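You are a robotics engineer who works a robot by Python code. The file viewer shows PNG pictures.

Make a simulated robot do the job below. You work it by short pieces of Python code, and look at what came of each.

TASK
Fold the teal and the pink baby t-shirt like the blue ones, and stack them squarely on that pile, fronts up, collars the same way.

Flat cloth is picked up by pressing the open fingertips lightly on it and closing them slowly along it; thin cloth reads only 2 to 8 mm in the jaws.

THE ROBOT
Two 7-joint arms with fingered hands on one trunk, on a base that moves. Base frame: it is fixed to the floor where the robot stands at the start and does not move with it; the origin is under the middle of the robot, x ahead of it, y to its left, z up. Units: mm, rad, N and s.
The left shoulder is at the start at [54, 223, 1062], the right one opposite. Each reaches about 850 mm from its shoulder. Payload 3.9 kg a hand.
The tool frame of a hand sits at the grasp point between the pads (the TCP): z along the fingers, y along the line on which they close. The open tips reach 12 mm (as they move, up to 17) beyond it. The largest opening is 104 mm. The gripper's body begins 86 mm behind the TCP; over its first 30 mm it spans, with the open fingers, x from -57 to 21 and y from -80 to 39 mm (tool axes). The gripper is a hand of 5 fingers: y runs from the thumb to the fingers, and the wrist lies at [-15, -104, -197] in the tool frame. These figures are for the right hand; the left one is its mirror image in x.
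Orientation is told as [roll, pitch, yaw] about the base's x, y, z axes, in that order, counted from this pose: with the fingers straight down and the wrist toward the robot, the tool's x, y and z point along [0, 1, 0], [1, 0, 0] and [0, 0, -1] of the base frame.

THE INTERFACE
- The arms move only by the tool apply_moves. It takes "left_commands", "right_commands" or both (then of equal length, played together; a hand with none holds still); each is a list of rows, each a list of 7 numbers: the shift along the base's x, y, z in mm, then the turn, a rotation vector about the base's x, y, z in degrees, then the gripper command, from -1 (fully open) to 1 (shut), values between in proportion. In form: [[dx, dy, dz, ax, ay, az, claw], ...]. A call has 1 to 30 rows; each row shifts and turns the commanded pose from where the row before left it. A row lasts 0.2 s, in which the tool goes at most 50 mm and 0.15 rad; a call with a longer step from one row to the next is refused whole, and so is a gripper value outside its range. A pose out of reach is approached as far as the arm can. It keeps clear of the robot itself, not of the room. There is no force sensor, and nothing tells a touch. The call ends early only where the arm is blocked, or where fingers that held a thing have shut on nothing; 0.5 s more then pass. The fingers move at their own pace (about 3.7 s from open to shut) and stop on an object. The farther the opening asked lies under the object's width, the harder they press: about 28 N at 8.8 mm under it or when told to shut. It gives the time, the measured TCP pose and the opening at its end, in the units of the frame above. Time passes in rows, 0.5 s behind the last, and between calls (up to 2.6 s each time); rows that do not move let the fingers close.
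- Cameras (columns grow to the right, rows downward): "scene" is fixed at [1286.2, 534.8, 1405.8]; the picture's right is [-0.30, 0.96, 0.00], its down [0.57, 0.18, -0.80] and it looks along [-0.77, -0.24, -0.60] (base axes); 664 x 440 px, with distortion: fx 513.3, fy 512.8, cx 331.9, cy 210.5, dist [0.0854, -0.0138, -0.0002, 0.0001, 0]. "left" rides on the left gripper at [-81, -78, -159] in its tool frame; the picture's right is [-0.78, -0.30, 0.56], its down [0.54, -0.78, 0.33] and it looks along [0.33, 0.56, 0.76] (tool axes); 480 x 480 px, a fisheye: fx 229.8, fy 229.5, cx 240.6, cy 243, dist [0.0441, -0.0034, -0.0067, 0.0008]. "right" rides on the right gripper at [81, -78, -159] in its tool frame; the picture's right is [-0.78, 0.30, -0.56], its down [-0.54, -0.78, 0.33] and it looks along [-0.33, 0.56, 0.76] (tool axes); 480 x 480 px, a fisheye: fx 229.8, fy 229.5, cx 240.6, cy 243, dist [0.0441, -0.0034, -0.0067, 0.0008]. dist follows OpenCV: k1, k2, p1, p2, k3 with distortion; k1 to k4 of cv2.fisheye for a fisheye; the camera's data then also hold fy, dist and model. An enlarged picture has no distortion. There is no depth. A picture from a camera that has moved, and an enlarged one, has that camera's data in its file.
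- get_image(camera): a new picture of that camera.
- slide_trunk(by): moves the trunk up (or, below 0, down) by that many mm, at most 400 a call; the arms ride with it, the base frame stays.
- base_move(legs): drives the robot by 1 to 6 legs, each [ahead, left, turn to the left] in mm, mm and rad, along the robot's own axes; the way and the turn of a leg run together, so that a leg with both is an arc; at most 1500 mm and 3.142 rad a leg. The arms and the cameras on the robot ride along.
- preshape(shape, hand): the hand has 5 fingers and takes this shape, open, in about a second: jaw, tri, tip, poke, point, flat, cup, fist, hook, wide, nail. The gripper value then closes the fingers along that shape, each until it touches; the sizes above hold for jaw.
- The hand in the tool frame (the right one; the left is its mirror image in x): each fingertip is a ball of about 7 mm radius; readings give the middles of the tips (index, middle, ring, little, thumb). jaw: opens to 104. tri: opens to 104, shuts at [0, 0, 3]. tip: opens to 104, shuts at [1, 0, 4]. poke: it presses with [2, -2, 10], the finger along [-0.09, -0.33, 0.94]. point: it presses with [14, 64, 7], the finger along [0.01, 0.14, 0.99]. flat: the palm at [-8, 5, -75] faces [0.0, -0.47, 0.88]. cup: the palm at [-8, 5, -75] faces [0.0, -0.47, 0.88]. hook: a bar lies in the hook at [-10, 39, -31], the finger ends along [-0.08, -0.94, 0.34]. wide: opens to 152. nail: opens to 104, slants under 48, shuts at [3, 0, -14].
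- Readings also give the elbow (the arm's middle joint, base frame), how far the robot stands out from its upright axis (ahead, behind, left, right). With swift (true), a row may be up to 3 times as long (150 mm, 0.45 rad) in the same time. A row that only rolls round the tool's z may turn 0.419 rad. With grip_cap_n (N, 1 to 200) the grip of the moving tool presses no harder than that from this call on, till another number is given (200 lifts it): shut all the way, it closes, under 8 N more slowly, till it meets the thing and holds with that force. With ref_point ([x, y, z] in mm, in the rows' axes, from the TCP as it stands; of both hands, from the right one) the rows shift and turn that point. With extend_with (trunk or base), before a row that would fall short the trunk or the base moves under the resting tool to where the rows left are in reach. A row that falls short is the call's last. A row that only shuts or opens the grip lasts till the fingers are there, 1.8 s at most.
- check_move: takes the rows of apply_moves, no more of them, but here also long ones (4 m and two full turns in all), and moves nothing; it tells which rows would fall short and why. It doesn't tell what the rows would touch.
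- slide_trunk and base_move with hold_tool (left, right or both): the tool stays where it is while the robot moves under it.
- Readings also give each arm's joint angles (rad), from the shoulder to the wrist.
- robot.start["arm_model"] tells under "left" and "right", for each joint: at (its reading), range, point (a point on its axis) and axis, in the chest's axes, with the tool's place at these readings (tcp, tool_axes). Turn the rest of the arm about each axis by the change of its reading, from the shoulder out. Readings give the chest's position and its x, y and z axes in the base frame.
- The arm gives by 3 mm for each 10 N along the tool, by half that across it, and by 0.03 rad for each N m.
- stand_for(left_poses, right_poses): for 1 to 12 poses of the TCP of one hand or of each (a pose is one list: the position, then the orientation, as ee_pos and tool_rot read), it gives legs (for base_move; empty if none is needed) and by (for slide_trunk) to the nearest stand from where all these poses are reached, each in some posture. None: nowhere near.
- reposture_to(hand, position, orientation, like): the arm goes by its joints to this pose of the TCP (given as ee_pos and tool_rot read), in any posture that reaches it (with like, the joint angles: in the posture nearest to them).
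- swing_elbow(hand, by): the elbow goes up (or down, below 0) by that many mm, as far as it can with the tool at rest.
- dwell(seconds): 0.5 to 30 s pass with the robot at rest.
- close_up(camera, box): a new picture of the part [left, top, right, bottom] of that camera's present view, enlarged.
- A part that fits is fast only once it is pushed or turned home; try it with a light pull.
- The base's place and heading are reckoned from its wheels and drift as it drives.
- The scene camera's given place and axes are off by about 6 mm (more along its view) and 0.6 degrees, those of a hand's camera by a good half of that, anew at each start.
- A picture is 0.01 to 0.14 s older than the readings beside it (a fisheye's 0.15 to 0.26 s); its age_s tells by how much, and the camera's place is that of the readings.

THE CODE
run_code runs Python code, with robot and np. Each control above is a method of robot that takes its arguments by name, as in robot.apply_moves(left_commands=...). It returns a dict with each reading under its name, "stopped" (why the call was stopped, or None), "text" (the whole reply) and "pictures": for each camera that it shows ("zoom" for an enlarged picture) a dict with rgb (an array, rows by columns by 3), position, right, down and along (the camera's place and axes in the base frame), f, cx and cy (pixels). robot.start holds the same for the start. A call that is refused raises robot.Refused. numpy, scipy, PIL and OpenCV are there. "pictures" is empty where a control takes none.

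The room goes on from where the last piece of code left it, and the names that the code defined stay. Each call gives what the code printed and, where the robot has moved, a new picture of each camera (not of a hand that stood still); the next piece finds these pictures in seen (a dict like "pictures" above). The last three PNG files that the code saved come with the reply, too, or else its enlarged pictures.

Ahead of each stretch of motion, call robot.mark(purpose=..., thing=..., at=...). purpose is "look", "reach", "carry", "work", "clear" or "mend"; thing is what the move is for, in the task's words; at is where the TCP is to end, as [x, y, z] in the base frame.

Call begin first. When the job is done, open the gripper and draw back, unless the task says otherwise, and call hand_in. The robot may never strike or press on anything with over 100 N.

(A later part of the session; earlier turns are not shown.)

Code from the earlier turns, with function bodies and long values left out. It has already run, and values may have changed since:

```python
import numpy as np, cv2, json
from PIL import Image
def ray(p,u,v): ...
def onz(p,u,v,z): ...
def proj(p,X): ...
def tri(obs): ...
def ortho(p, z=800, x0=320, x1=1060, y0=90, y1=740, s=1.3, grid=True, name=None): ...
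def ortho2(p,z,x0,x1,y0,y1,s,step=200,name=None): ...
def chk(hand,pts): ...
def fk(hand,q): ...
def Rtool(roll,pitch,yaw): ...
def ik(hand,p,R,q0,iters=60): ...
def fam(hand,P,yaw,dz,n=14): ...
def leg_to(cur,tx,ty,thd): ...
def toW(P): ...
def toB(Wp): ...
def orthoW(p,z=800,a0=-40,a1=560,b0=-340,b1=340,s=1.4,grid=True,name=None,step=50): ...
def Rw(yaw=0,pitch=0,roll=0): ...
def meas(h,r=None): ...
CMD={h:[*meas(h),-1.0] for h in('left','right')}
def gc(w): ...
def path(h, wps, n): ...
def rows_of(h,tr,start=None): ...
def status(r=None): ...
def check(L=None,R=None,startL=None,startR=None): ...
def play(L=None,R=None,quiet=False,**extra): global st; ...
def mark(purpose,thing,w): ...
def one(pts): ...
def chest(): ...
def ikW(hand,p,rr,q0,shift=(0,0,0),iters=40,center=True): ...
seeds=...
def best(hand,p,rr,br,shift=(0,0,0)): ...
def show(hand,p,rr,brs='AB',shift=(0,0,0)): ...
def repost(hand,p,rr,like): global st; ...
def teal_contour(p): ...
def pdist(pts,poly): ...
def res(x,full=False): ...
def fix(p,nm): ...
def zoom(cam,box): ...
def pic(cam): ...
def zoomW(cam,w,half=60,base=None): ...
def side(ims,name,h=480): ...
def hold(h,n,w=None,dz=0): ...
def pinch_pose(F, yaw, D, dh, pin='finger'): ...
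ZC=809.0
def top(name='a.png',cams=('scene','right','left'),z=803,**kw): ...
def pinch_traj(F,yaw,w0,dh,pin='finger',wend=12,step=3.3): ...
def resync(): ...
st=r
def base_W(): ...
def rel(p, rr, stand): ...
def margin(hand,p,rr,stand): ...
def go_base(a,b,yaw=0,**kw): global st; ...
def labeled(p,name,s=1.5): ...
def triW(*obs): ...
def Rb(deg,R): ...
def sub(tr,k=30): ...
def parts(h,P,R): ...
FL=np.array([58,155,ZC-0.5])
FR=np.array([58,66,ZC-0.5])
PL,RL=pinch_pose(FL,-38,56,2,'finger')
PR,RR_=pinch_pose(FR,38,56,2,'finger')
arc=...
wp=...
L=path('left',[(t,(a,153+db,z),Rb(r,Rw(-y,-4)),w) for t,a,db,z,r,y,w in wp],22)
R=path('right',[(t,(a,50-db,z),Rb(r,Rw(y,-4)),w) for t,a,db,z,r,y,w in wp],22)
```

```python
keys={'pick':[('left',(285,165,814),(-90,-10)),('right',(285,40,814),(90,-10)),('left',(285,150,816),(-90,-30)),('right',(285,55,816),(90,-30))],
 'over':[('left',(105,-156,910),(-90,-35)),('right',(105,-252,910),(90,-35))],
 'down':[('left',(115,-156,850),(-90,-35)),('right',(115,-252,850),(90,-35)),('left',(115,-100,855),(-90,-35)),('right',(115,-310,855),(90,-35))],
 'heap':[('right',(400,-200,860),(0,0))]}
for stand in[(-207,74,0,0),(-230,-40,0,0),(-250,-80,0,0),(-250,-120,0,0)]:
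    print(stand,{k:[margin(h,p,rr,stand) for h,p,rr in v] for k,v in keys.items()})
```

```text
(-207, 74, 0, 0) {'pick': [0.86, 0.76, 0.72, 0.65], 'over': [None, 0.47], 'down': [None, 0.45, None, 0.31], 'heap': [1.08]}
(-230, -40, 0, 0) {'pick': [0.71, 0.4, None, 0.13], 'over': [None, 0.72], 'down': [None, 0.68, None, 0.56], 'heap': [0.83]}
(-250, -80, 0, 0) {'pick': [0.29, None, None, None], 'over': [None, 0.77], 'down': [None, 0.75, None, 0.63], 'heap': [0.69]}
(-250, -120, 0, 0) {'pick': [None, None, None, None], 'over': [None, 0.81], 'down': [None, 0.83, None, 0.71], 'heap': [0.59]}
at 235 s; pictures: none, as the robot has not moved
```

```python
seeds['A']+= [[0.7,0.5,-0.8,1.4,1.7,-0.8,-1.3],[0.4,0.3,-0.6,1.6,1.5,-0.6,-1.2]]
for stand in[(-207,74,0,0),(-230,-40,0,0),(-250,-80,0,0)]:
    print(stand,{k:[margin(h,p,rr,stand) for h,p,rr in v] for k,v in keys.items()})
q,R_=rel((115,-156,850),(-90,-35),(-230,-60,0,0))
for s in seeds['A']: print(ikW('left',q,R_,s))
```

```text
(-207, 74, 0, 0) {'pick': [0.86, 0.76, 0.72, 0.65], 'over': [0.57, 0.47], 'down': [0.5, 0.45, 0.65, 0.31], 'heap': [1.08]}
(-230, -40, 0, 0) {'pick': [0.71, 0.4, None, 0.13], 'over': [0.82, 0.72], 'down': [0.74, 0.68, 0.86, 0.56], 'heap': [0.83]}
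(-250, -80, 0, 0) {'pick': [0.29, None, None, None], 'over': [0.84, 0.78], 'down': [0.79, 0.75, 0.89, 0.63], 'heap': [0.69]}
(array([ 1.04396899,  0.44209854, -1.88693304,  1.50862707,  0.10924143,
        0.33481226,  0.83072694]), True, 0.6786969582808644, array([  60.75203681,  420.76851102, 1112.24811134]))
(array([ 1.4462781 ,  0.13604128, -2.56563   ,  1.51021238, -1.77949192,
       -0.71640384,  3.00197   ]), np.False_, 0.0, array([ 123.37887463,  331.75297089, 1213.21954196]))
(array([ 0.99276744,  0.45526024, -1.80987249,  1.50867572, -0.09112368,
        0.33429879,  0.98849948]), True, 0.7557575135193675, array([  51.83708711,  424.32564462, 1101.21244422]))
(array([ 0.47757922,  0.38342267, -1.03546847,  1.50832701,  1.80866272,
       -0.69625591, -1.3532139 ]), True, 0.7848526743215526, array([-47.55577137, 403.62976785, 999.84804418]))
(array([ 0.4706152 ,  0.37953974, -1.02425363,  1.50832786,  1.7983725 ,
       -0.70417104, -1.35030192]), True, 0.7809697361929225, array([-49.10013817, 402.51971689, 998.55669395]))
at 235 s; pictures: none, as the robot has not moved
```

```python
def side_grip(a,bL,bR,pin=38,yaw=0,w0=50):
    # returns start poses and closing paths of both hands for a packet with side edges at bL,bR
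    out={}
    for h,sg,be in(('left',-1,bL),('right',1,bR)):
        y=90*sg+yaw; tr=[]; ws=np.linspace(w0,16,11)
        for i,w in enumerate(ws):
            s=i/10; D=w+14; dh=10+4*s
            p=np.degrees(np.arcsin((dh+0.7)/D)); R=Rw(y,-p,0); ty=R.apply([1,0,0]); tz=R.apply([0,0,-1])
            F=np.array([a,be+sg*pin,ZC-1.2+dh]); tr.append((F-(D/2*ty+4.1*tz),R,gc(w)))
        P,R,_=tr[-1]; tr+=[(P+Rw(y).apply([2*k,0,0]),R,1.0) for k in(1,1.5,1.5)]
        out[h]=tr
    return out['left'],out['right']
GL,GR=side_grip(284,178,27)
L=path('left',[(0.55,GL[0][0]+[0,4,50],GL[0][1],50),(1,GL[0][0],GL[0][1],50)],11); R=path('right',[(0.55,GR[0][0]+[0,-4,50],GR[0][1],50),(1,GR[0][0],GR[0][1],50)],11)
L+=[L[-1]]; R+=[R[-1]]
print(GL[-1][0],GL[-1][1].as_euler('xyz',degrees=True),GR[-1][0])
cl=one([((284,151,870),(-90,-35)),((200,0,910),(-90,-35)),((108,-156,905),(-90,-35)),((115,-156,850),(-90,-35)),((115,-100,855),(-90,-35))])
cr=one([((284,54,870),(90,-35)),((200,-97,910),(90,-35)),((108,-253,905),(90,-35)),((115,-253,850),(90,-35)),((115,-310,855),(90,-35))])
check(L+GL[1::2]+cl,R+GR[1::2]+cr)
mark('reach','folded teal t-shirt, sides',R[-1][0])
play(L,R,grip_cap_n=17)
side([zoomW('left',L[-1][0],75),zoomW('right',R[-1][0],75)],'b.png',600)
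```

```text
[284.         152.08483649 818.02406197] [-6.36110936e-15 -2.93405816e+01 -9.00000000e+01] [284.          52.91516351 818.02406197]
['every row is in reach']
["left joints allow a turn about the tool's z of: [0.698, -2.269]", "right joints allow a turn about the tool's z of: [0.524, -0.698]"]
left W [284.  171.7 817.5] ypr [-90.1  -9.5  -0.1] err [-0.  -0.6  1. ] w 48.8 elb [   8.  388. 1034.] q [ 0.67  0.31 -0.62  1.02  1.39 -1.3  -1.41]
right W [283.4  32.3 818.1] ypr [89.7 -9.9 -0.1] err [-0.6 -0.4  1.6] w 49.2 elb [  45. -254. 1074.] q [ 0.86  0.39 -1.13  1.05  1.75 -0.98 -1.31]
t 238.3 stopped None
at 240 s; pictures: scene, right, left, b.png
```

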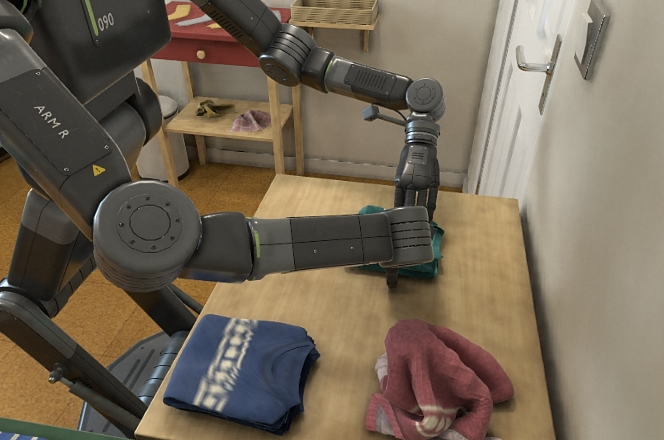

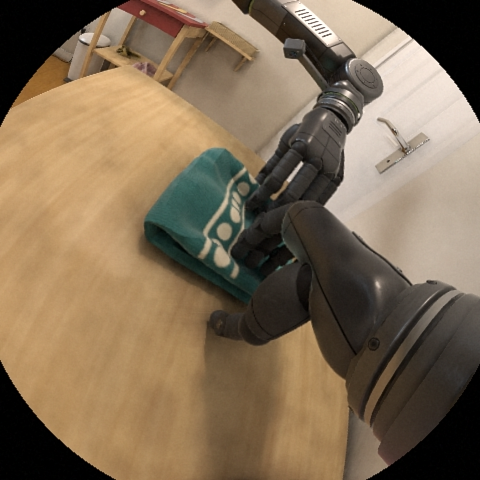

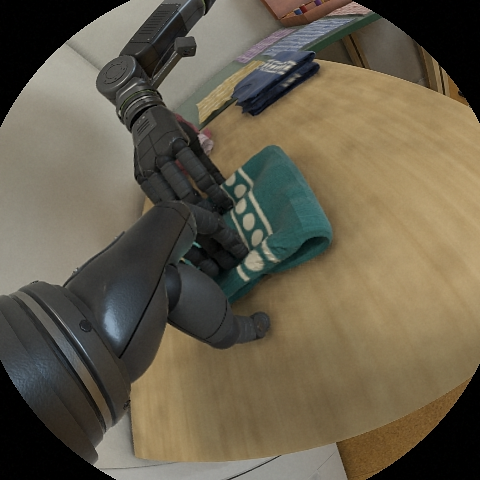

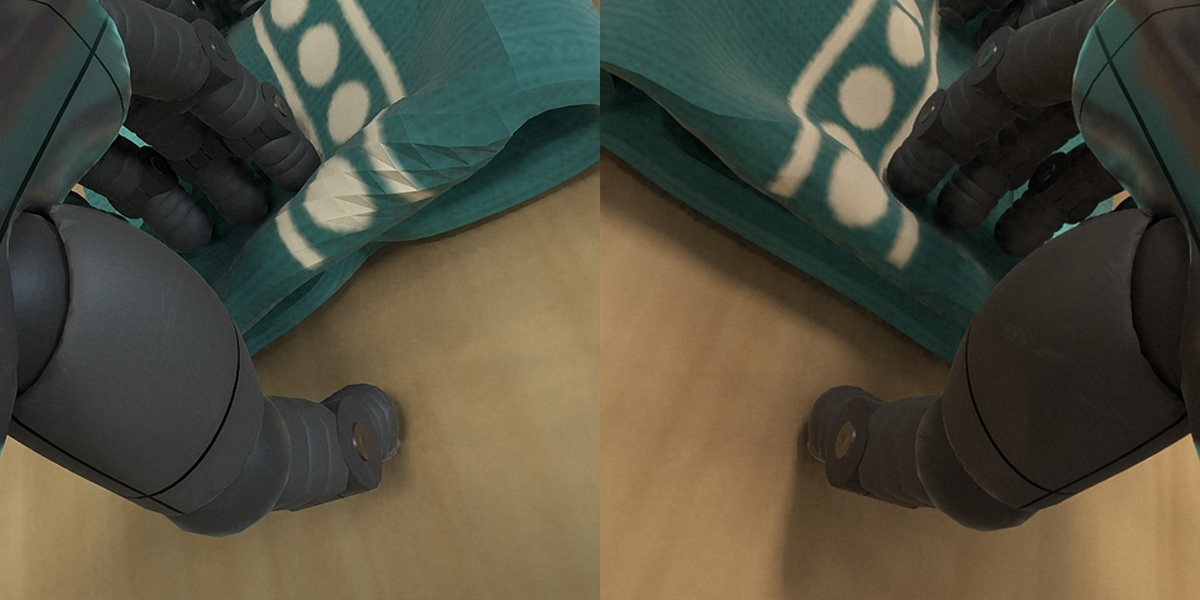

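```python
status()
print({h:(CMD[h][0].round(1),round(CMD[h][2],2)) for h in CMD}, len(GL), GL[0][0], GR[0][0])
r=robot.get_image(camera='scene'); print(r['text'][:300])
```

```text
left W [284.  171.7 817.5] ypr [-90.1  -9.5  -0.1] err [-0.  -0.6  1. ] w 48.8 elb [   8.  388. 1034.] q [ 0.67  0.31 -0.62  1.02  1.39 -1.3  -1.41]
right W [283.4  32.3 818.1] ypr [89.7 -9.9 -0.1] err [-0.6 -0.4  1.6] w 49.2 elb [  45. -254. 1074.] q [ 0.86  0.39 -1.13  1.05  1.75 -0.98 -1.31]
t 238.3 stopped None
{'left': (array([284. , 172.2, 816.5]), 0.04), 'right': (array([284. ,  32.8, 816.5]), 0.04)} 14 [284.         172.23507255 816.49229299] [284.          32.76492745 816.49229299]
taken
at 240 s; pictures: none, as the robot has not moved
```

```python
mark('work','folded teal t-shirt, pinch sides',GR[-1][0])
play(GL[1:],GR[1:],grip_cap_n=17)
print(st['left_fingertips'],st['right_fingertips'])
side([zoomW('left',GL[-1][0],75),zoomW('right',GR[-1][0],75)],'b.png',600)
side([zoomW('scene',(270,100,830),55)],'a.png',600)
```

```text
["left joints allow a turn about the tool's z of: [0.349, -2.618]", "right joints allow a turn about the tool's z of: [0.698, -0.524]"]
left W [284.5 151.6 818.3] ypr [-90.1 -29.3  -0.2] err [ 0.5 -0.5  0.3] w 10.8 elb [   9.  365. 1028.] q [ 0.65  0.23 -0.45  0.77  1.64 -1.37 -1.74]
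right W [283.7  52.2 818. ] ypr [ 90.1 -29.4  -0.1] err [-0.3 -0.7 -0. ] w 13.5 elb [  28. -228. 1045.] q [ 0.74  0.3  -0.9   0.82  2.02 -1.11 -1.72]
t 242.7 stopped None
[[-7.0, 13.0, 4.4], [10.7, 13.9, 3.2], [27.5, 8.5, 0.9], [41.8, 9.8, -12.2], [-1.7, -4.4, -0.7]] [[6.9, 13.4, 3.6], [-9.4, 12.9, 3.1], [-26.5, 9.5, -0.3], [-43.3, 11.0, -11.8], [1.9, -2.5, -1.2]]
at 245 s; pictures: scene, right, left, b.png, a.png
```

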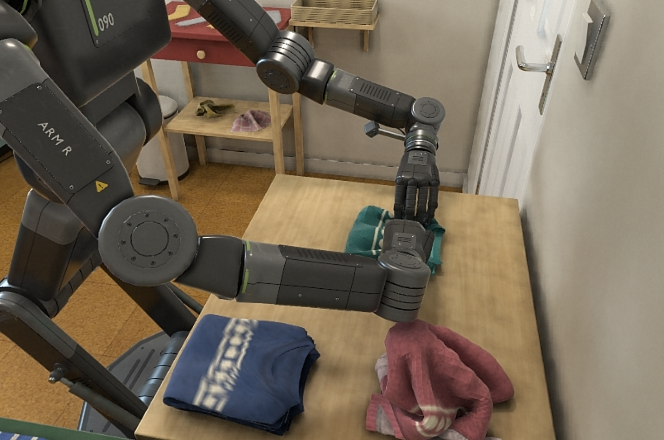

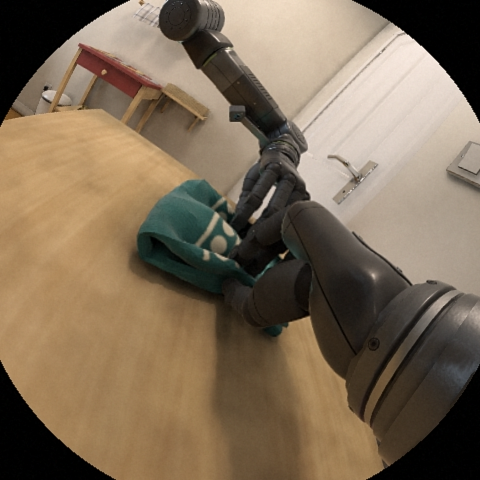

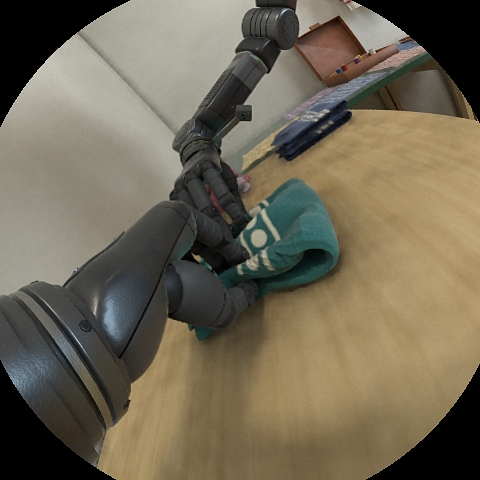

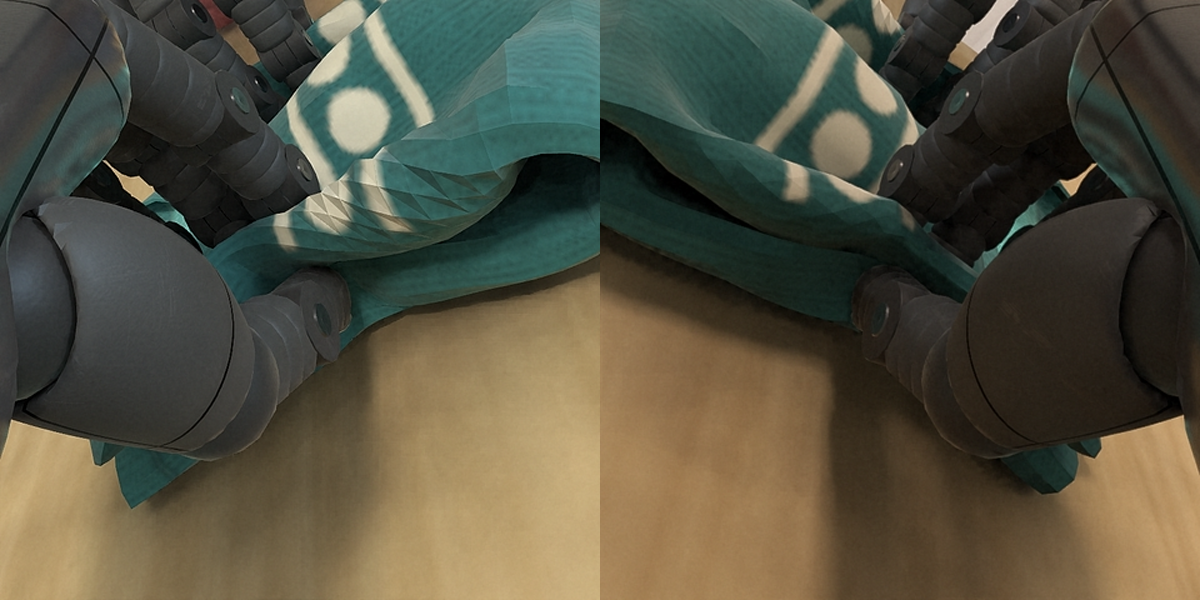

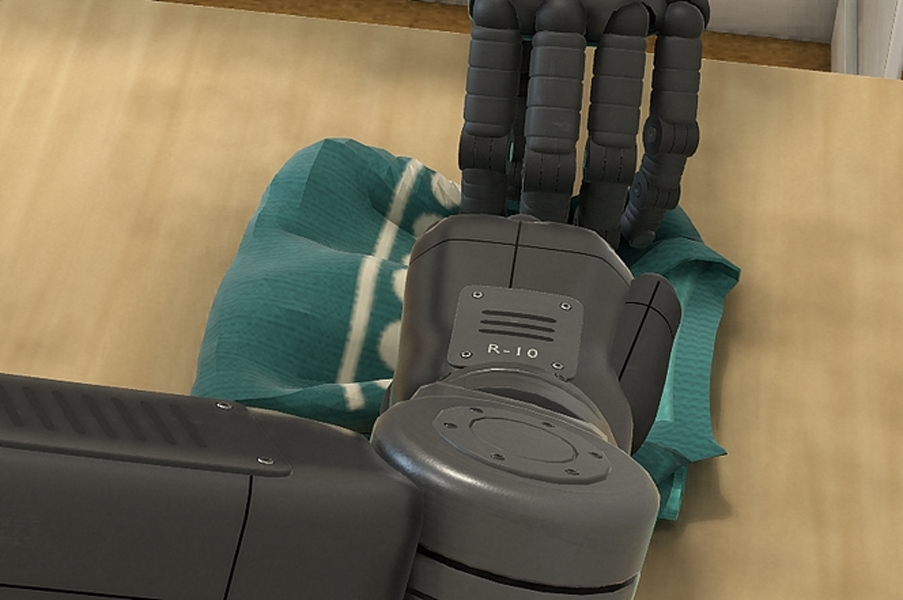

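```python
L=path('left',[(1,(284,152,852),(-90,-35),None)],6); R=path('right',[(1,(284,53,852),(90,-35),None)],6)
mark('carry','folded teal t-shirt',(113,-253,850))
play(L,R)
print(st['left_fingertips'],st['right_fingertips'])
side([zoomW('left',L[-1][0]-[10,0,15],85),zoomW('right',R[-1][0]-[10,0,15],85)],'b.png',700)
side([zoomW('scene',(270,100,840),55)],'a.png',600)
```

```text
["left joints allow a turn about the tool's z of: [0.524, -3.491]", "right joints allow a turn about the tool's z of: [0.873, -0.698]"]
left W [284.4 150.8 852.5] ypr [-90.1 -34.8   0.1] err [ 0.4 -1.2  0.5] w 8.0 elb [   4.  376. 1026.] q [ 0.64  0.26 -0.43  0.85  1.73 -1.4  -1.7 ]
right W [283.6  52.7 851.8] ypr [ 90.  -35.    0.2] err [-0.4 -0.3 -0.2] w 9.3 elb [  24. -242. 1046.] q [ 0.73  0.34 -0.87  0.9   2.11 -1.13 -1.71]
t 248.3 stopped None
[[-6.6, 11.7, 3.3], [11.7, 12.1, 3.7], [28.2, 7.0, 0.4], [43.3, 7.6, -12.8], [-1.7, -4.4, -0.7]] [[7.6, 13.3, 4.0], [-10.9, 11.6, 4.2], [-27.9, 7.0, -0.4], [-42.3, 9.1, -12.4], [1.4, -3.1, -0.2]]
at 248 s; pictures: scene, right, left, b.png, a.png
```

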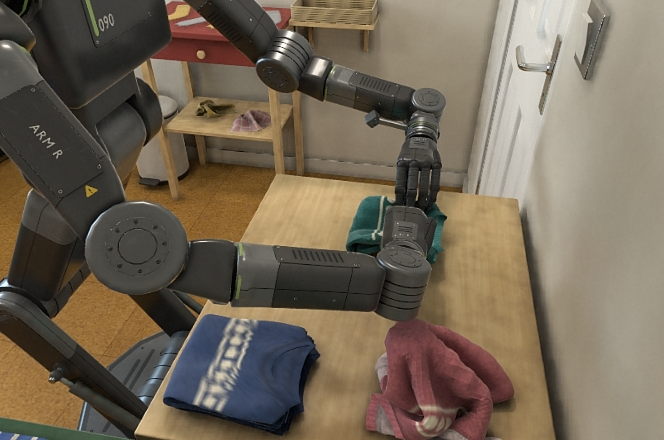

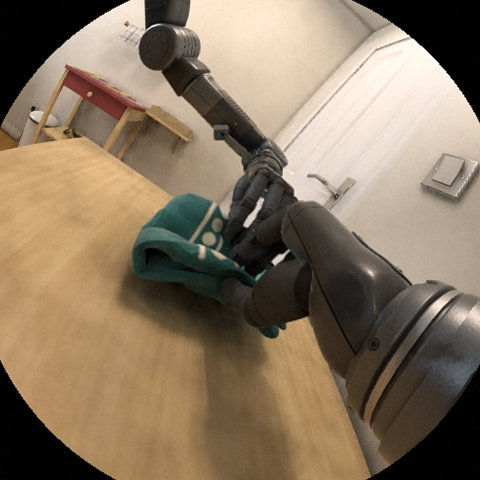

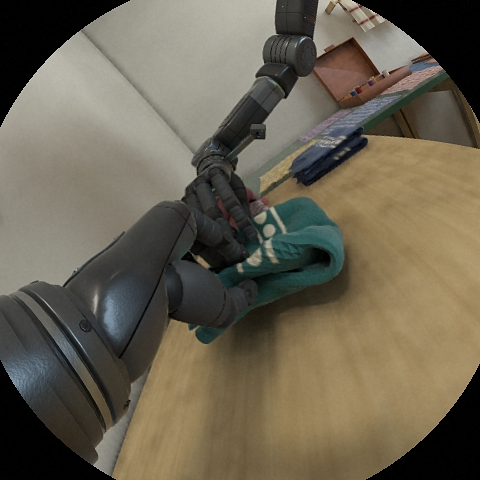

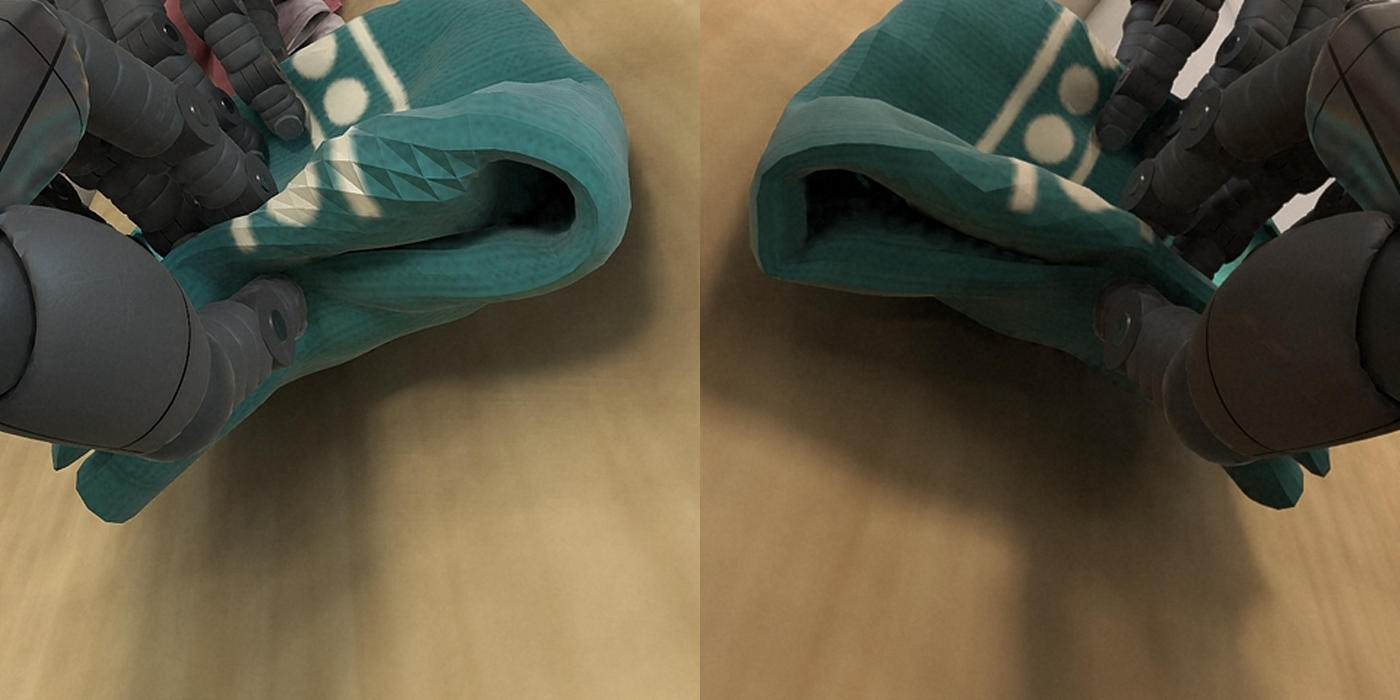

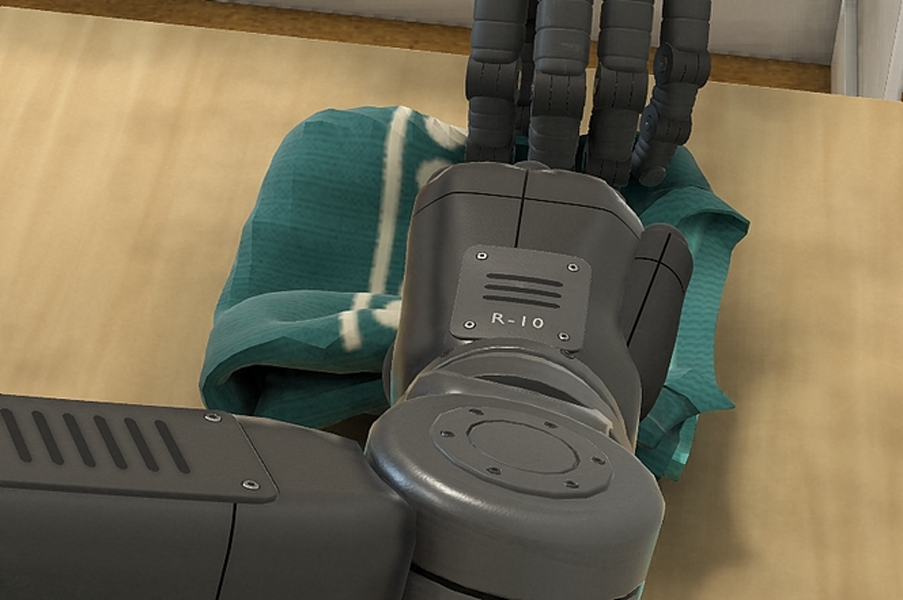

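```python
def pair(c,half,yaw,pitch):
    o=Rw(yaw).apply([0,half,0]); return (np.array(c)+o,Rw(-90+yaw,pitch)),(np.array(c)-o,Rw(90+yaw,pitch))
wp=[(0.2,(268,92,888),0),(0.5,(190,-10,905),1),(0.8,(125,-160,902),2),(1,(112,-204,888),2)]
L=path('left',[(t,*pair(c,49.5,y,-35)[0],None) for t,c,y in wp],18); R=path('right',[(t,*pair(c,49.5,y,-35)[1],None) for t,c,y in wp],18)
if check(L,R): play(L,R)
side([zoomW('left',(105,-170,850),95),zoomW('right',(105,-240,850),95)],'b.png',700)
side([zoomW('scene',(105,-204,860),75)],'a.png',700)
```

```text
['every row is in reach']
["left joints allow a turn about the tool's z of: [2.967, -0.524]", "right joints allow a turn about the tool's z of: [2.618, -1.396]"]
left W [ 111.1 -155.1  888.9] ypr [-88.1 -35.    0.2] err [ 0.8 -0.6  0.9] w 8.0 elb [-72. 281. 969.] q [ 0.36 -0.   -0.91  1.48  1.22 -0.76 -1.  ]
right W [ 113.6 -253.7  888. ] ypr [ 91.8 -35.2   0. ] err [-0.1 -0.2  0. ] w 9.3 elb [-140. -434. 1118.] q [ 0.23  1.09 -0.58  1.29  2.45 -1.47 -1.97]
t 253.1 stopped None
at 256 s; pictures: scene, right, left, b.png, a.png
```

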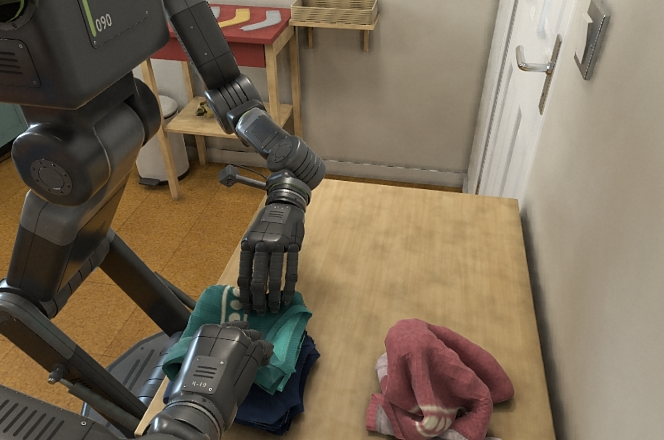

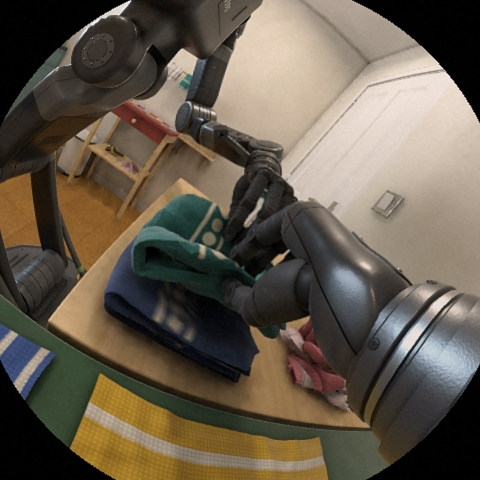

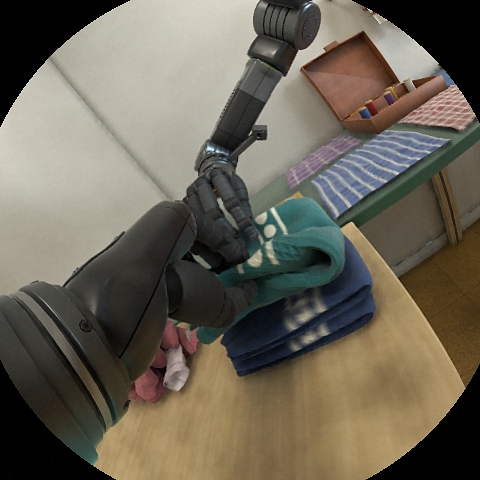

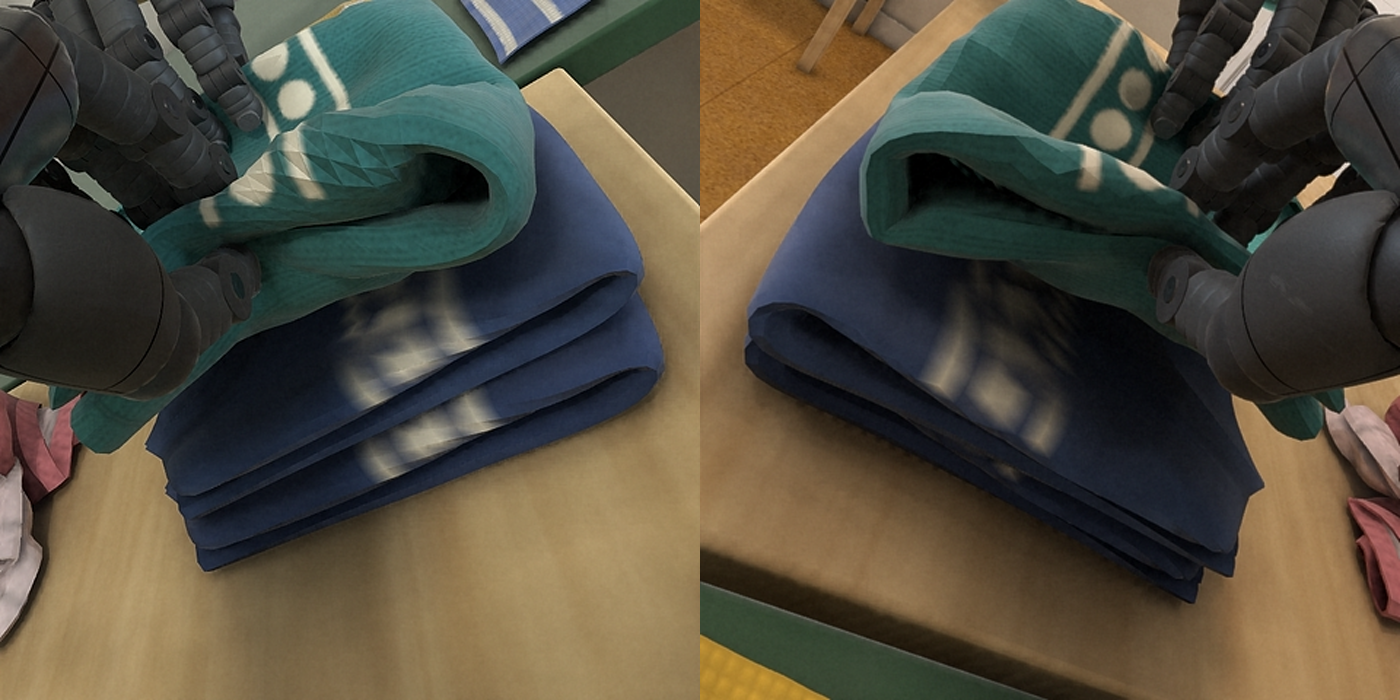

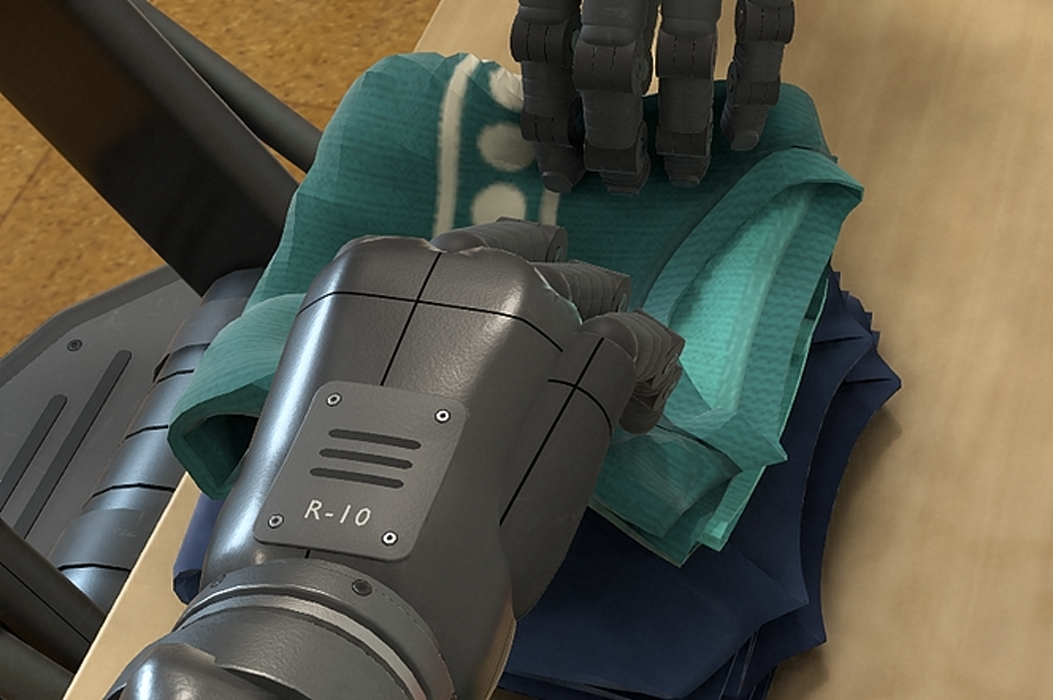

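```python
zl=zoomW('left',(105,-150,830),95); zr=zoomW('right',(105,-260,830),95)
ims=[np.hstack([orthoW(p,z,-20,230,-320,-90,s=2.2,step=20) for p in(zl,zr)]) for z in(803,830)]
Image.fromarray(np.vstack(ims)).save('a.png')
```

```text
at 258 s; pictures: a.png
```

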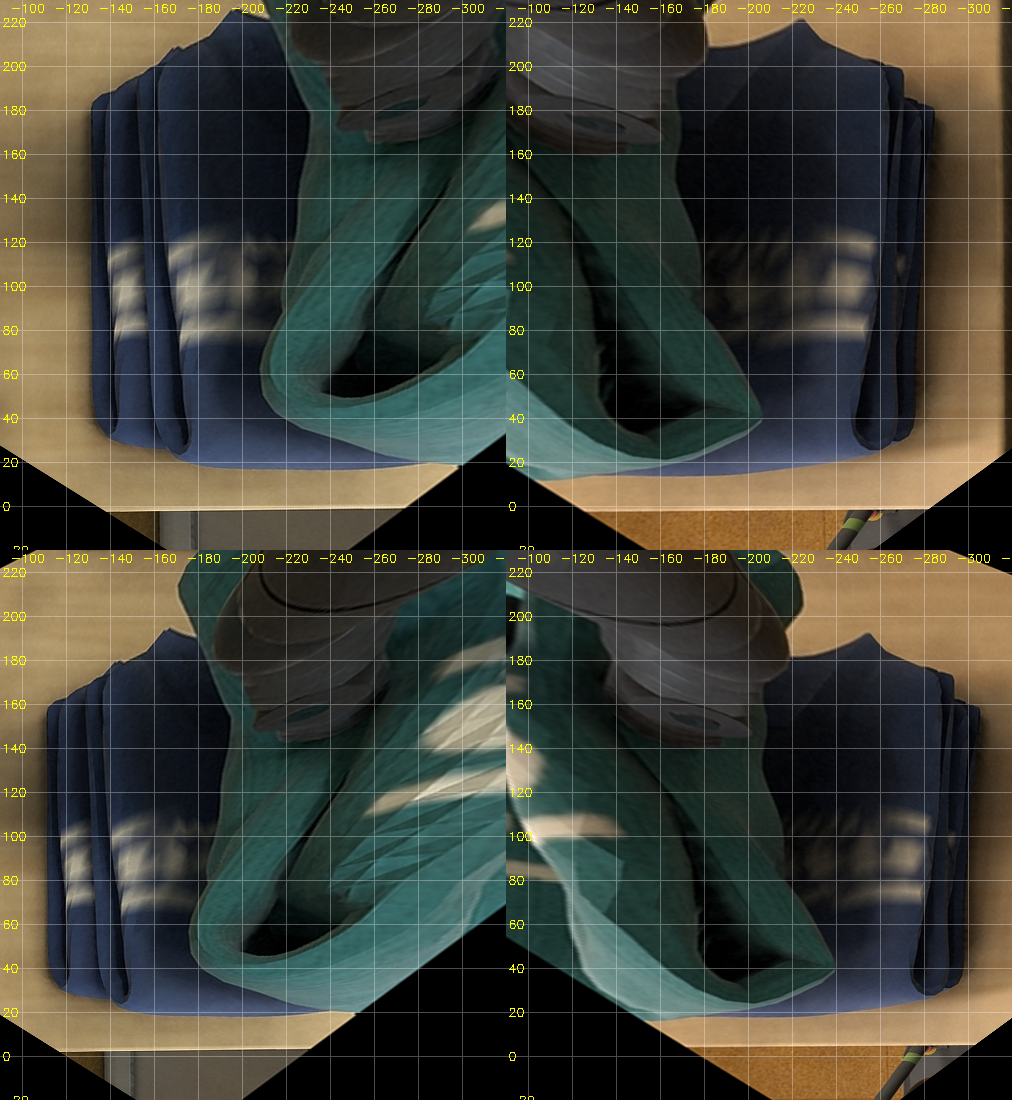

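```python
wp=[(0.3,(113,-208,853),49.5,-35,None),(0.36,(113,-208,852),50.5,-35,None),(0.6,(113,-208,857),54,-35,30),(0.8,(113,-208,864),88,-33,40),(1,(113,-208,905),112,-26,44)]
L=path('left',[(t,*pair(c,hf,2,p)[0],w) for t,c,hf,p,w in wp],24); R=path('right',[(t,*pair(c,hf,2,p)[1],w) for t,c,hf,p,w in wp],24)
if check(L,R):
    mark('carry','folded teal t-shirt',(115,-258,852)); play(L[:9],R[:9],quiet=True)
    mark('clear','folded teal t-shirt',R[-1][0]); play(L[9:],R[9:])
side([zoomW('left',(105,-190,840),85),zoomW('right',(105,-220,840),85)],'b.png',700)
side([zoomW('scene',(105,-204,840),70)],'a.png',700)
```

```text
['every row is in reach']
["left joints allow a turn about the tool's z of: [1.92, -0.524]", "right joints allow a turn about the tool's z of: [1.571, -1.396]"]
["left joints allow a turn about the tool's z of: [3.142, -0.873]", "right joints allow a turn about the tool's z of: [0.873, -1.396]"]
left W [109.6 -96.4 905.5] ypr [-87.8 -26.1  -0.1] err [ 0.5 -0.3  0.5] w 43.5 elb [-49. 333. 982.] q [ 0.44  0.16 -0.96  1.7   1.09 -0.88 -0.69]
right W [ 116.9 -320.6  905.2] ypr [ 91.8 -25.9   0.1] err [ 0.  -0.6  0.2] w 42.9 elb [-139. -449. 1150.] q [ 0.29  1.19 -0.58  1.24  2.37 -1.53 -1.95]
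t 263.8 stopped None
at 264 s; pictures: scene, right, left, b.png, a.png
```

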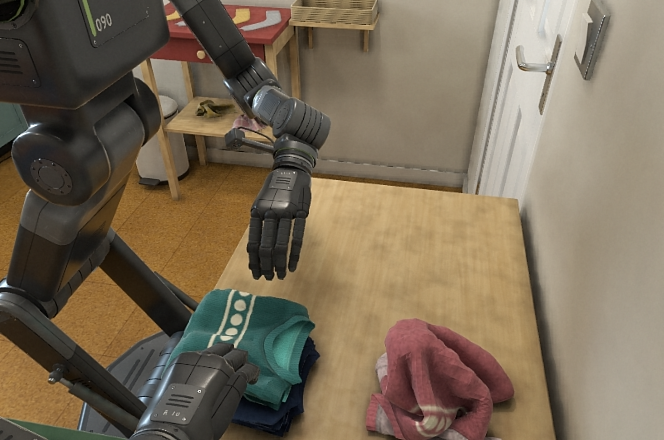

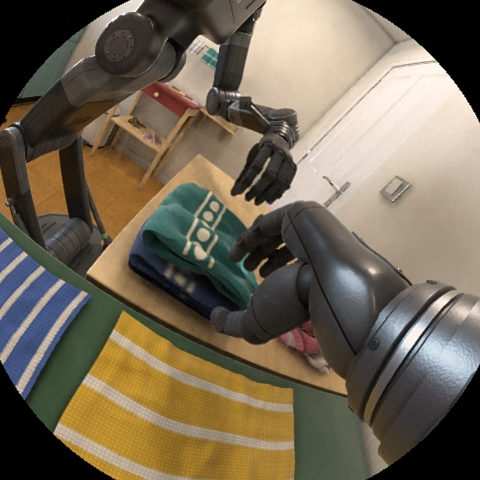

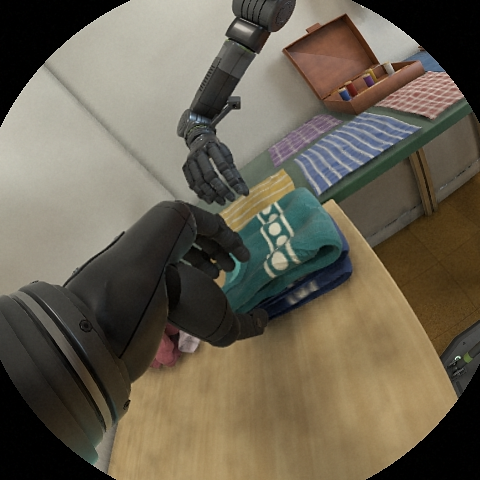

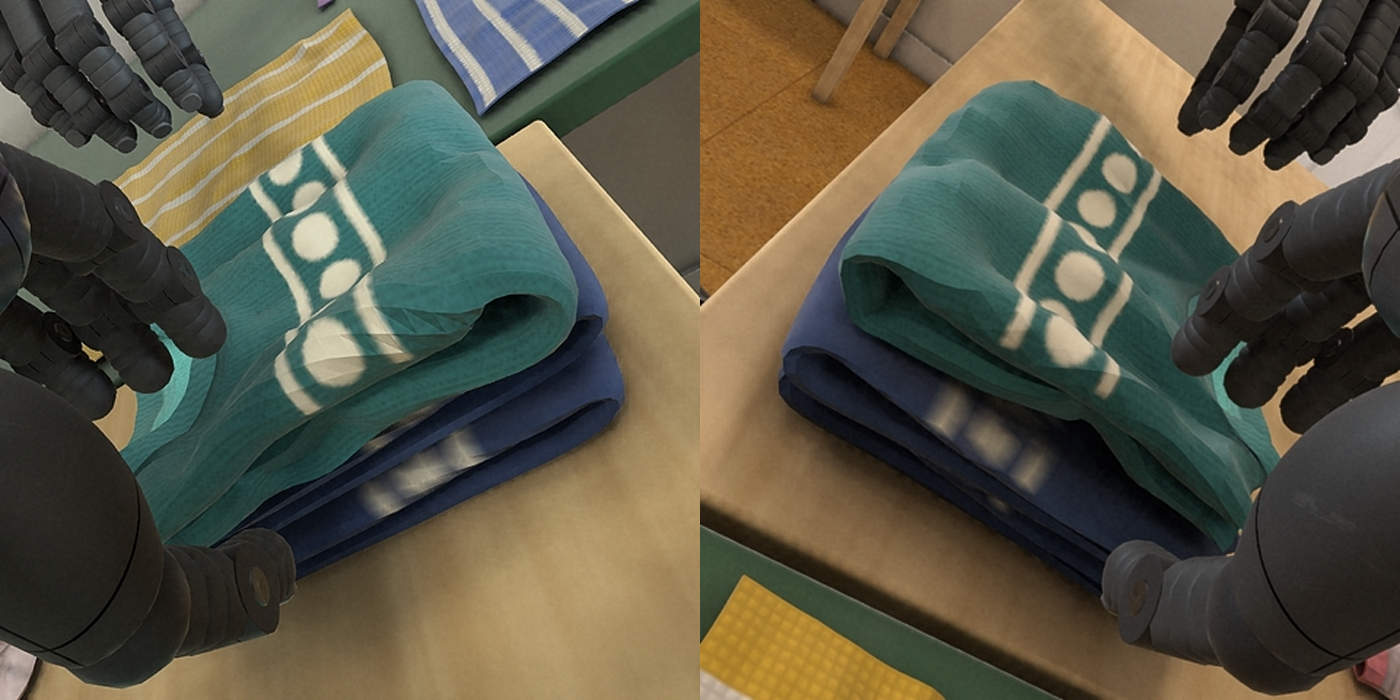

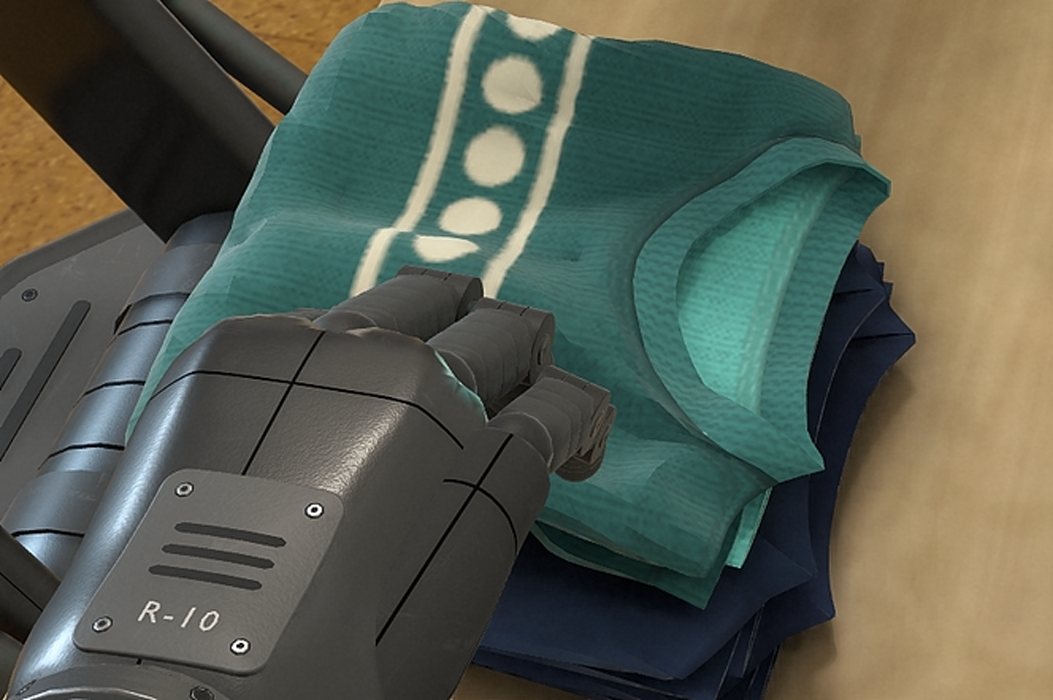

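```python
zl=zoomW('left',(105,-190,840),85); zr=zoomW('right',(105,-220,840),85); zs=zoomW('scene',(105,-204,840),70)
ims=[np.hstack([orthoW(p,z,-10,220,-310,-100,s=2.2,step=20) for p in(zl,zr,zs)]) for z in(845,865)]
Image.fromarray(np.vstack(ims)).save('a.png')
k=480/700; ks=441/700
print('dot',triW((zl,316*k,236*k),(zr,380*k,277*k)), triW((zl,338*k,279*k),(zr,398*k,209*k)))
```

```text
dot (array([  89.4, -217. ,  862.2]), [0.3, 0.3]) (array([  84.1, -177.6,  867.9]), [1.2, 1.2])
at 264 s; pictures: a.png
```

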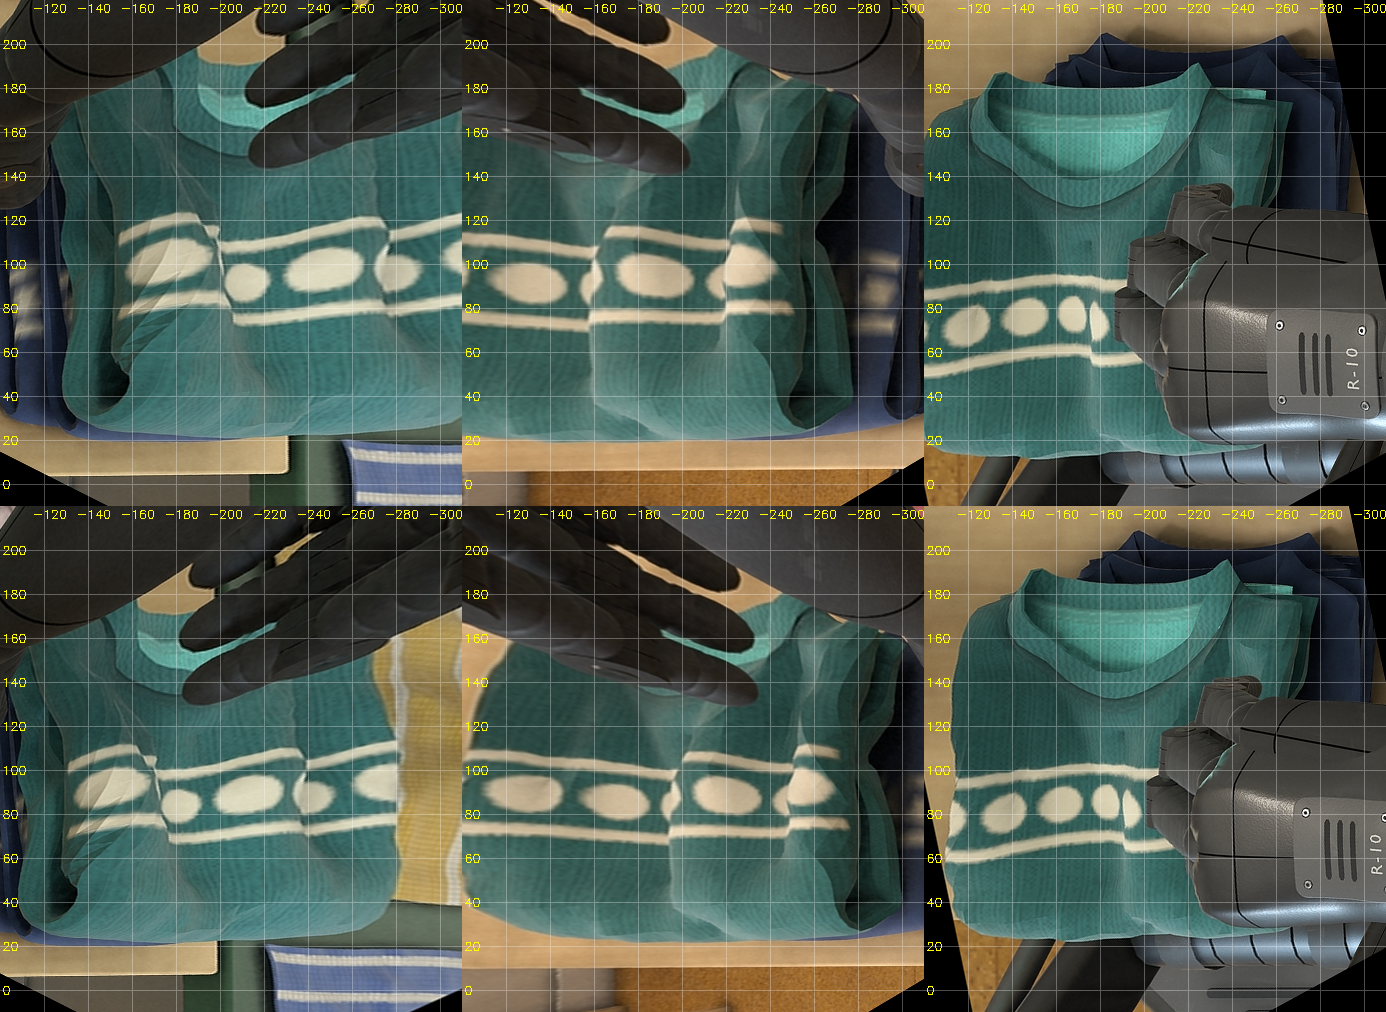

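```python
L=path('left',[(0.4,(170,-60,950),(-80,-14),44),(1,(330,-40,960),(-66,0),44)],12)
R=path('right',[(0.4,(170,-325,960),(85,-18),44),(1,(340,-320,975),(70,-5),44)],12)
mark('reach','pink t-shirt',R[-1][0])
if check(L,R): play(L,R)
zl=zoomW('left',(370,-210,835),68); zr=zoomW('right',(370,-210,835),68); zs=zoom('scene',[350,305,530,440])
side([zl,zr],'a.png',860); side([zs],'b.png',800)
```

```text
['every row is in reach']
["left joints allow a turn about the tool's z of: [0.524, -1.571]", "right joints allow a turn about the tool's z of: [3.84, -0.349]"]
left W [330.4 -40.8 960.1] ypr [-66.    0.2  -0.1] err [ 0.4 -0.8  0.1] w 43.5 elb [  87.  273. 1113.] q [ 1.03 -0.03 -0.95  1.07  0.99 -1.16 -0.35]
right W [ 340.  -320.7  974.9] ypr [69.9 -5.1  0.2] err [ 0.  -0.7 -0.1] w 42.9 elb [  14. -378. 1164.] q [ 1.03  0.82 -0.76  0.83  1.76 -1.46 -1.39]
t 266.8 stopped None
at 267 s; pictures: scene, right, left, a.png, b.png
```

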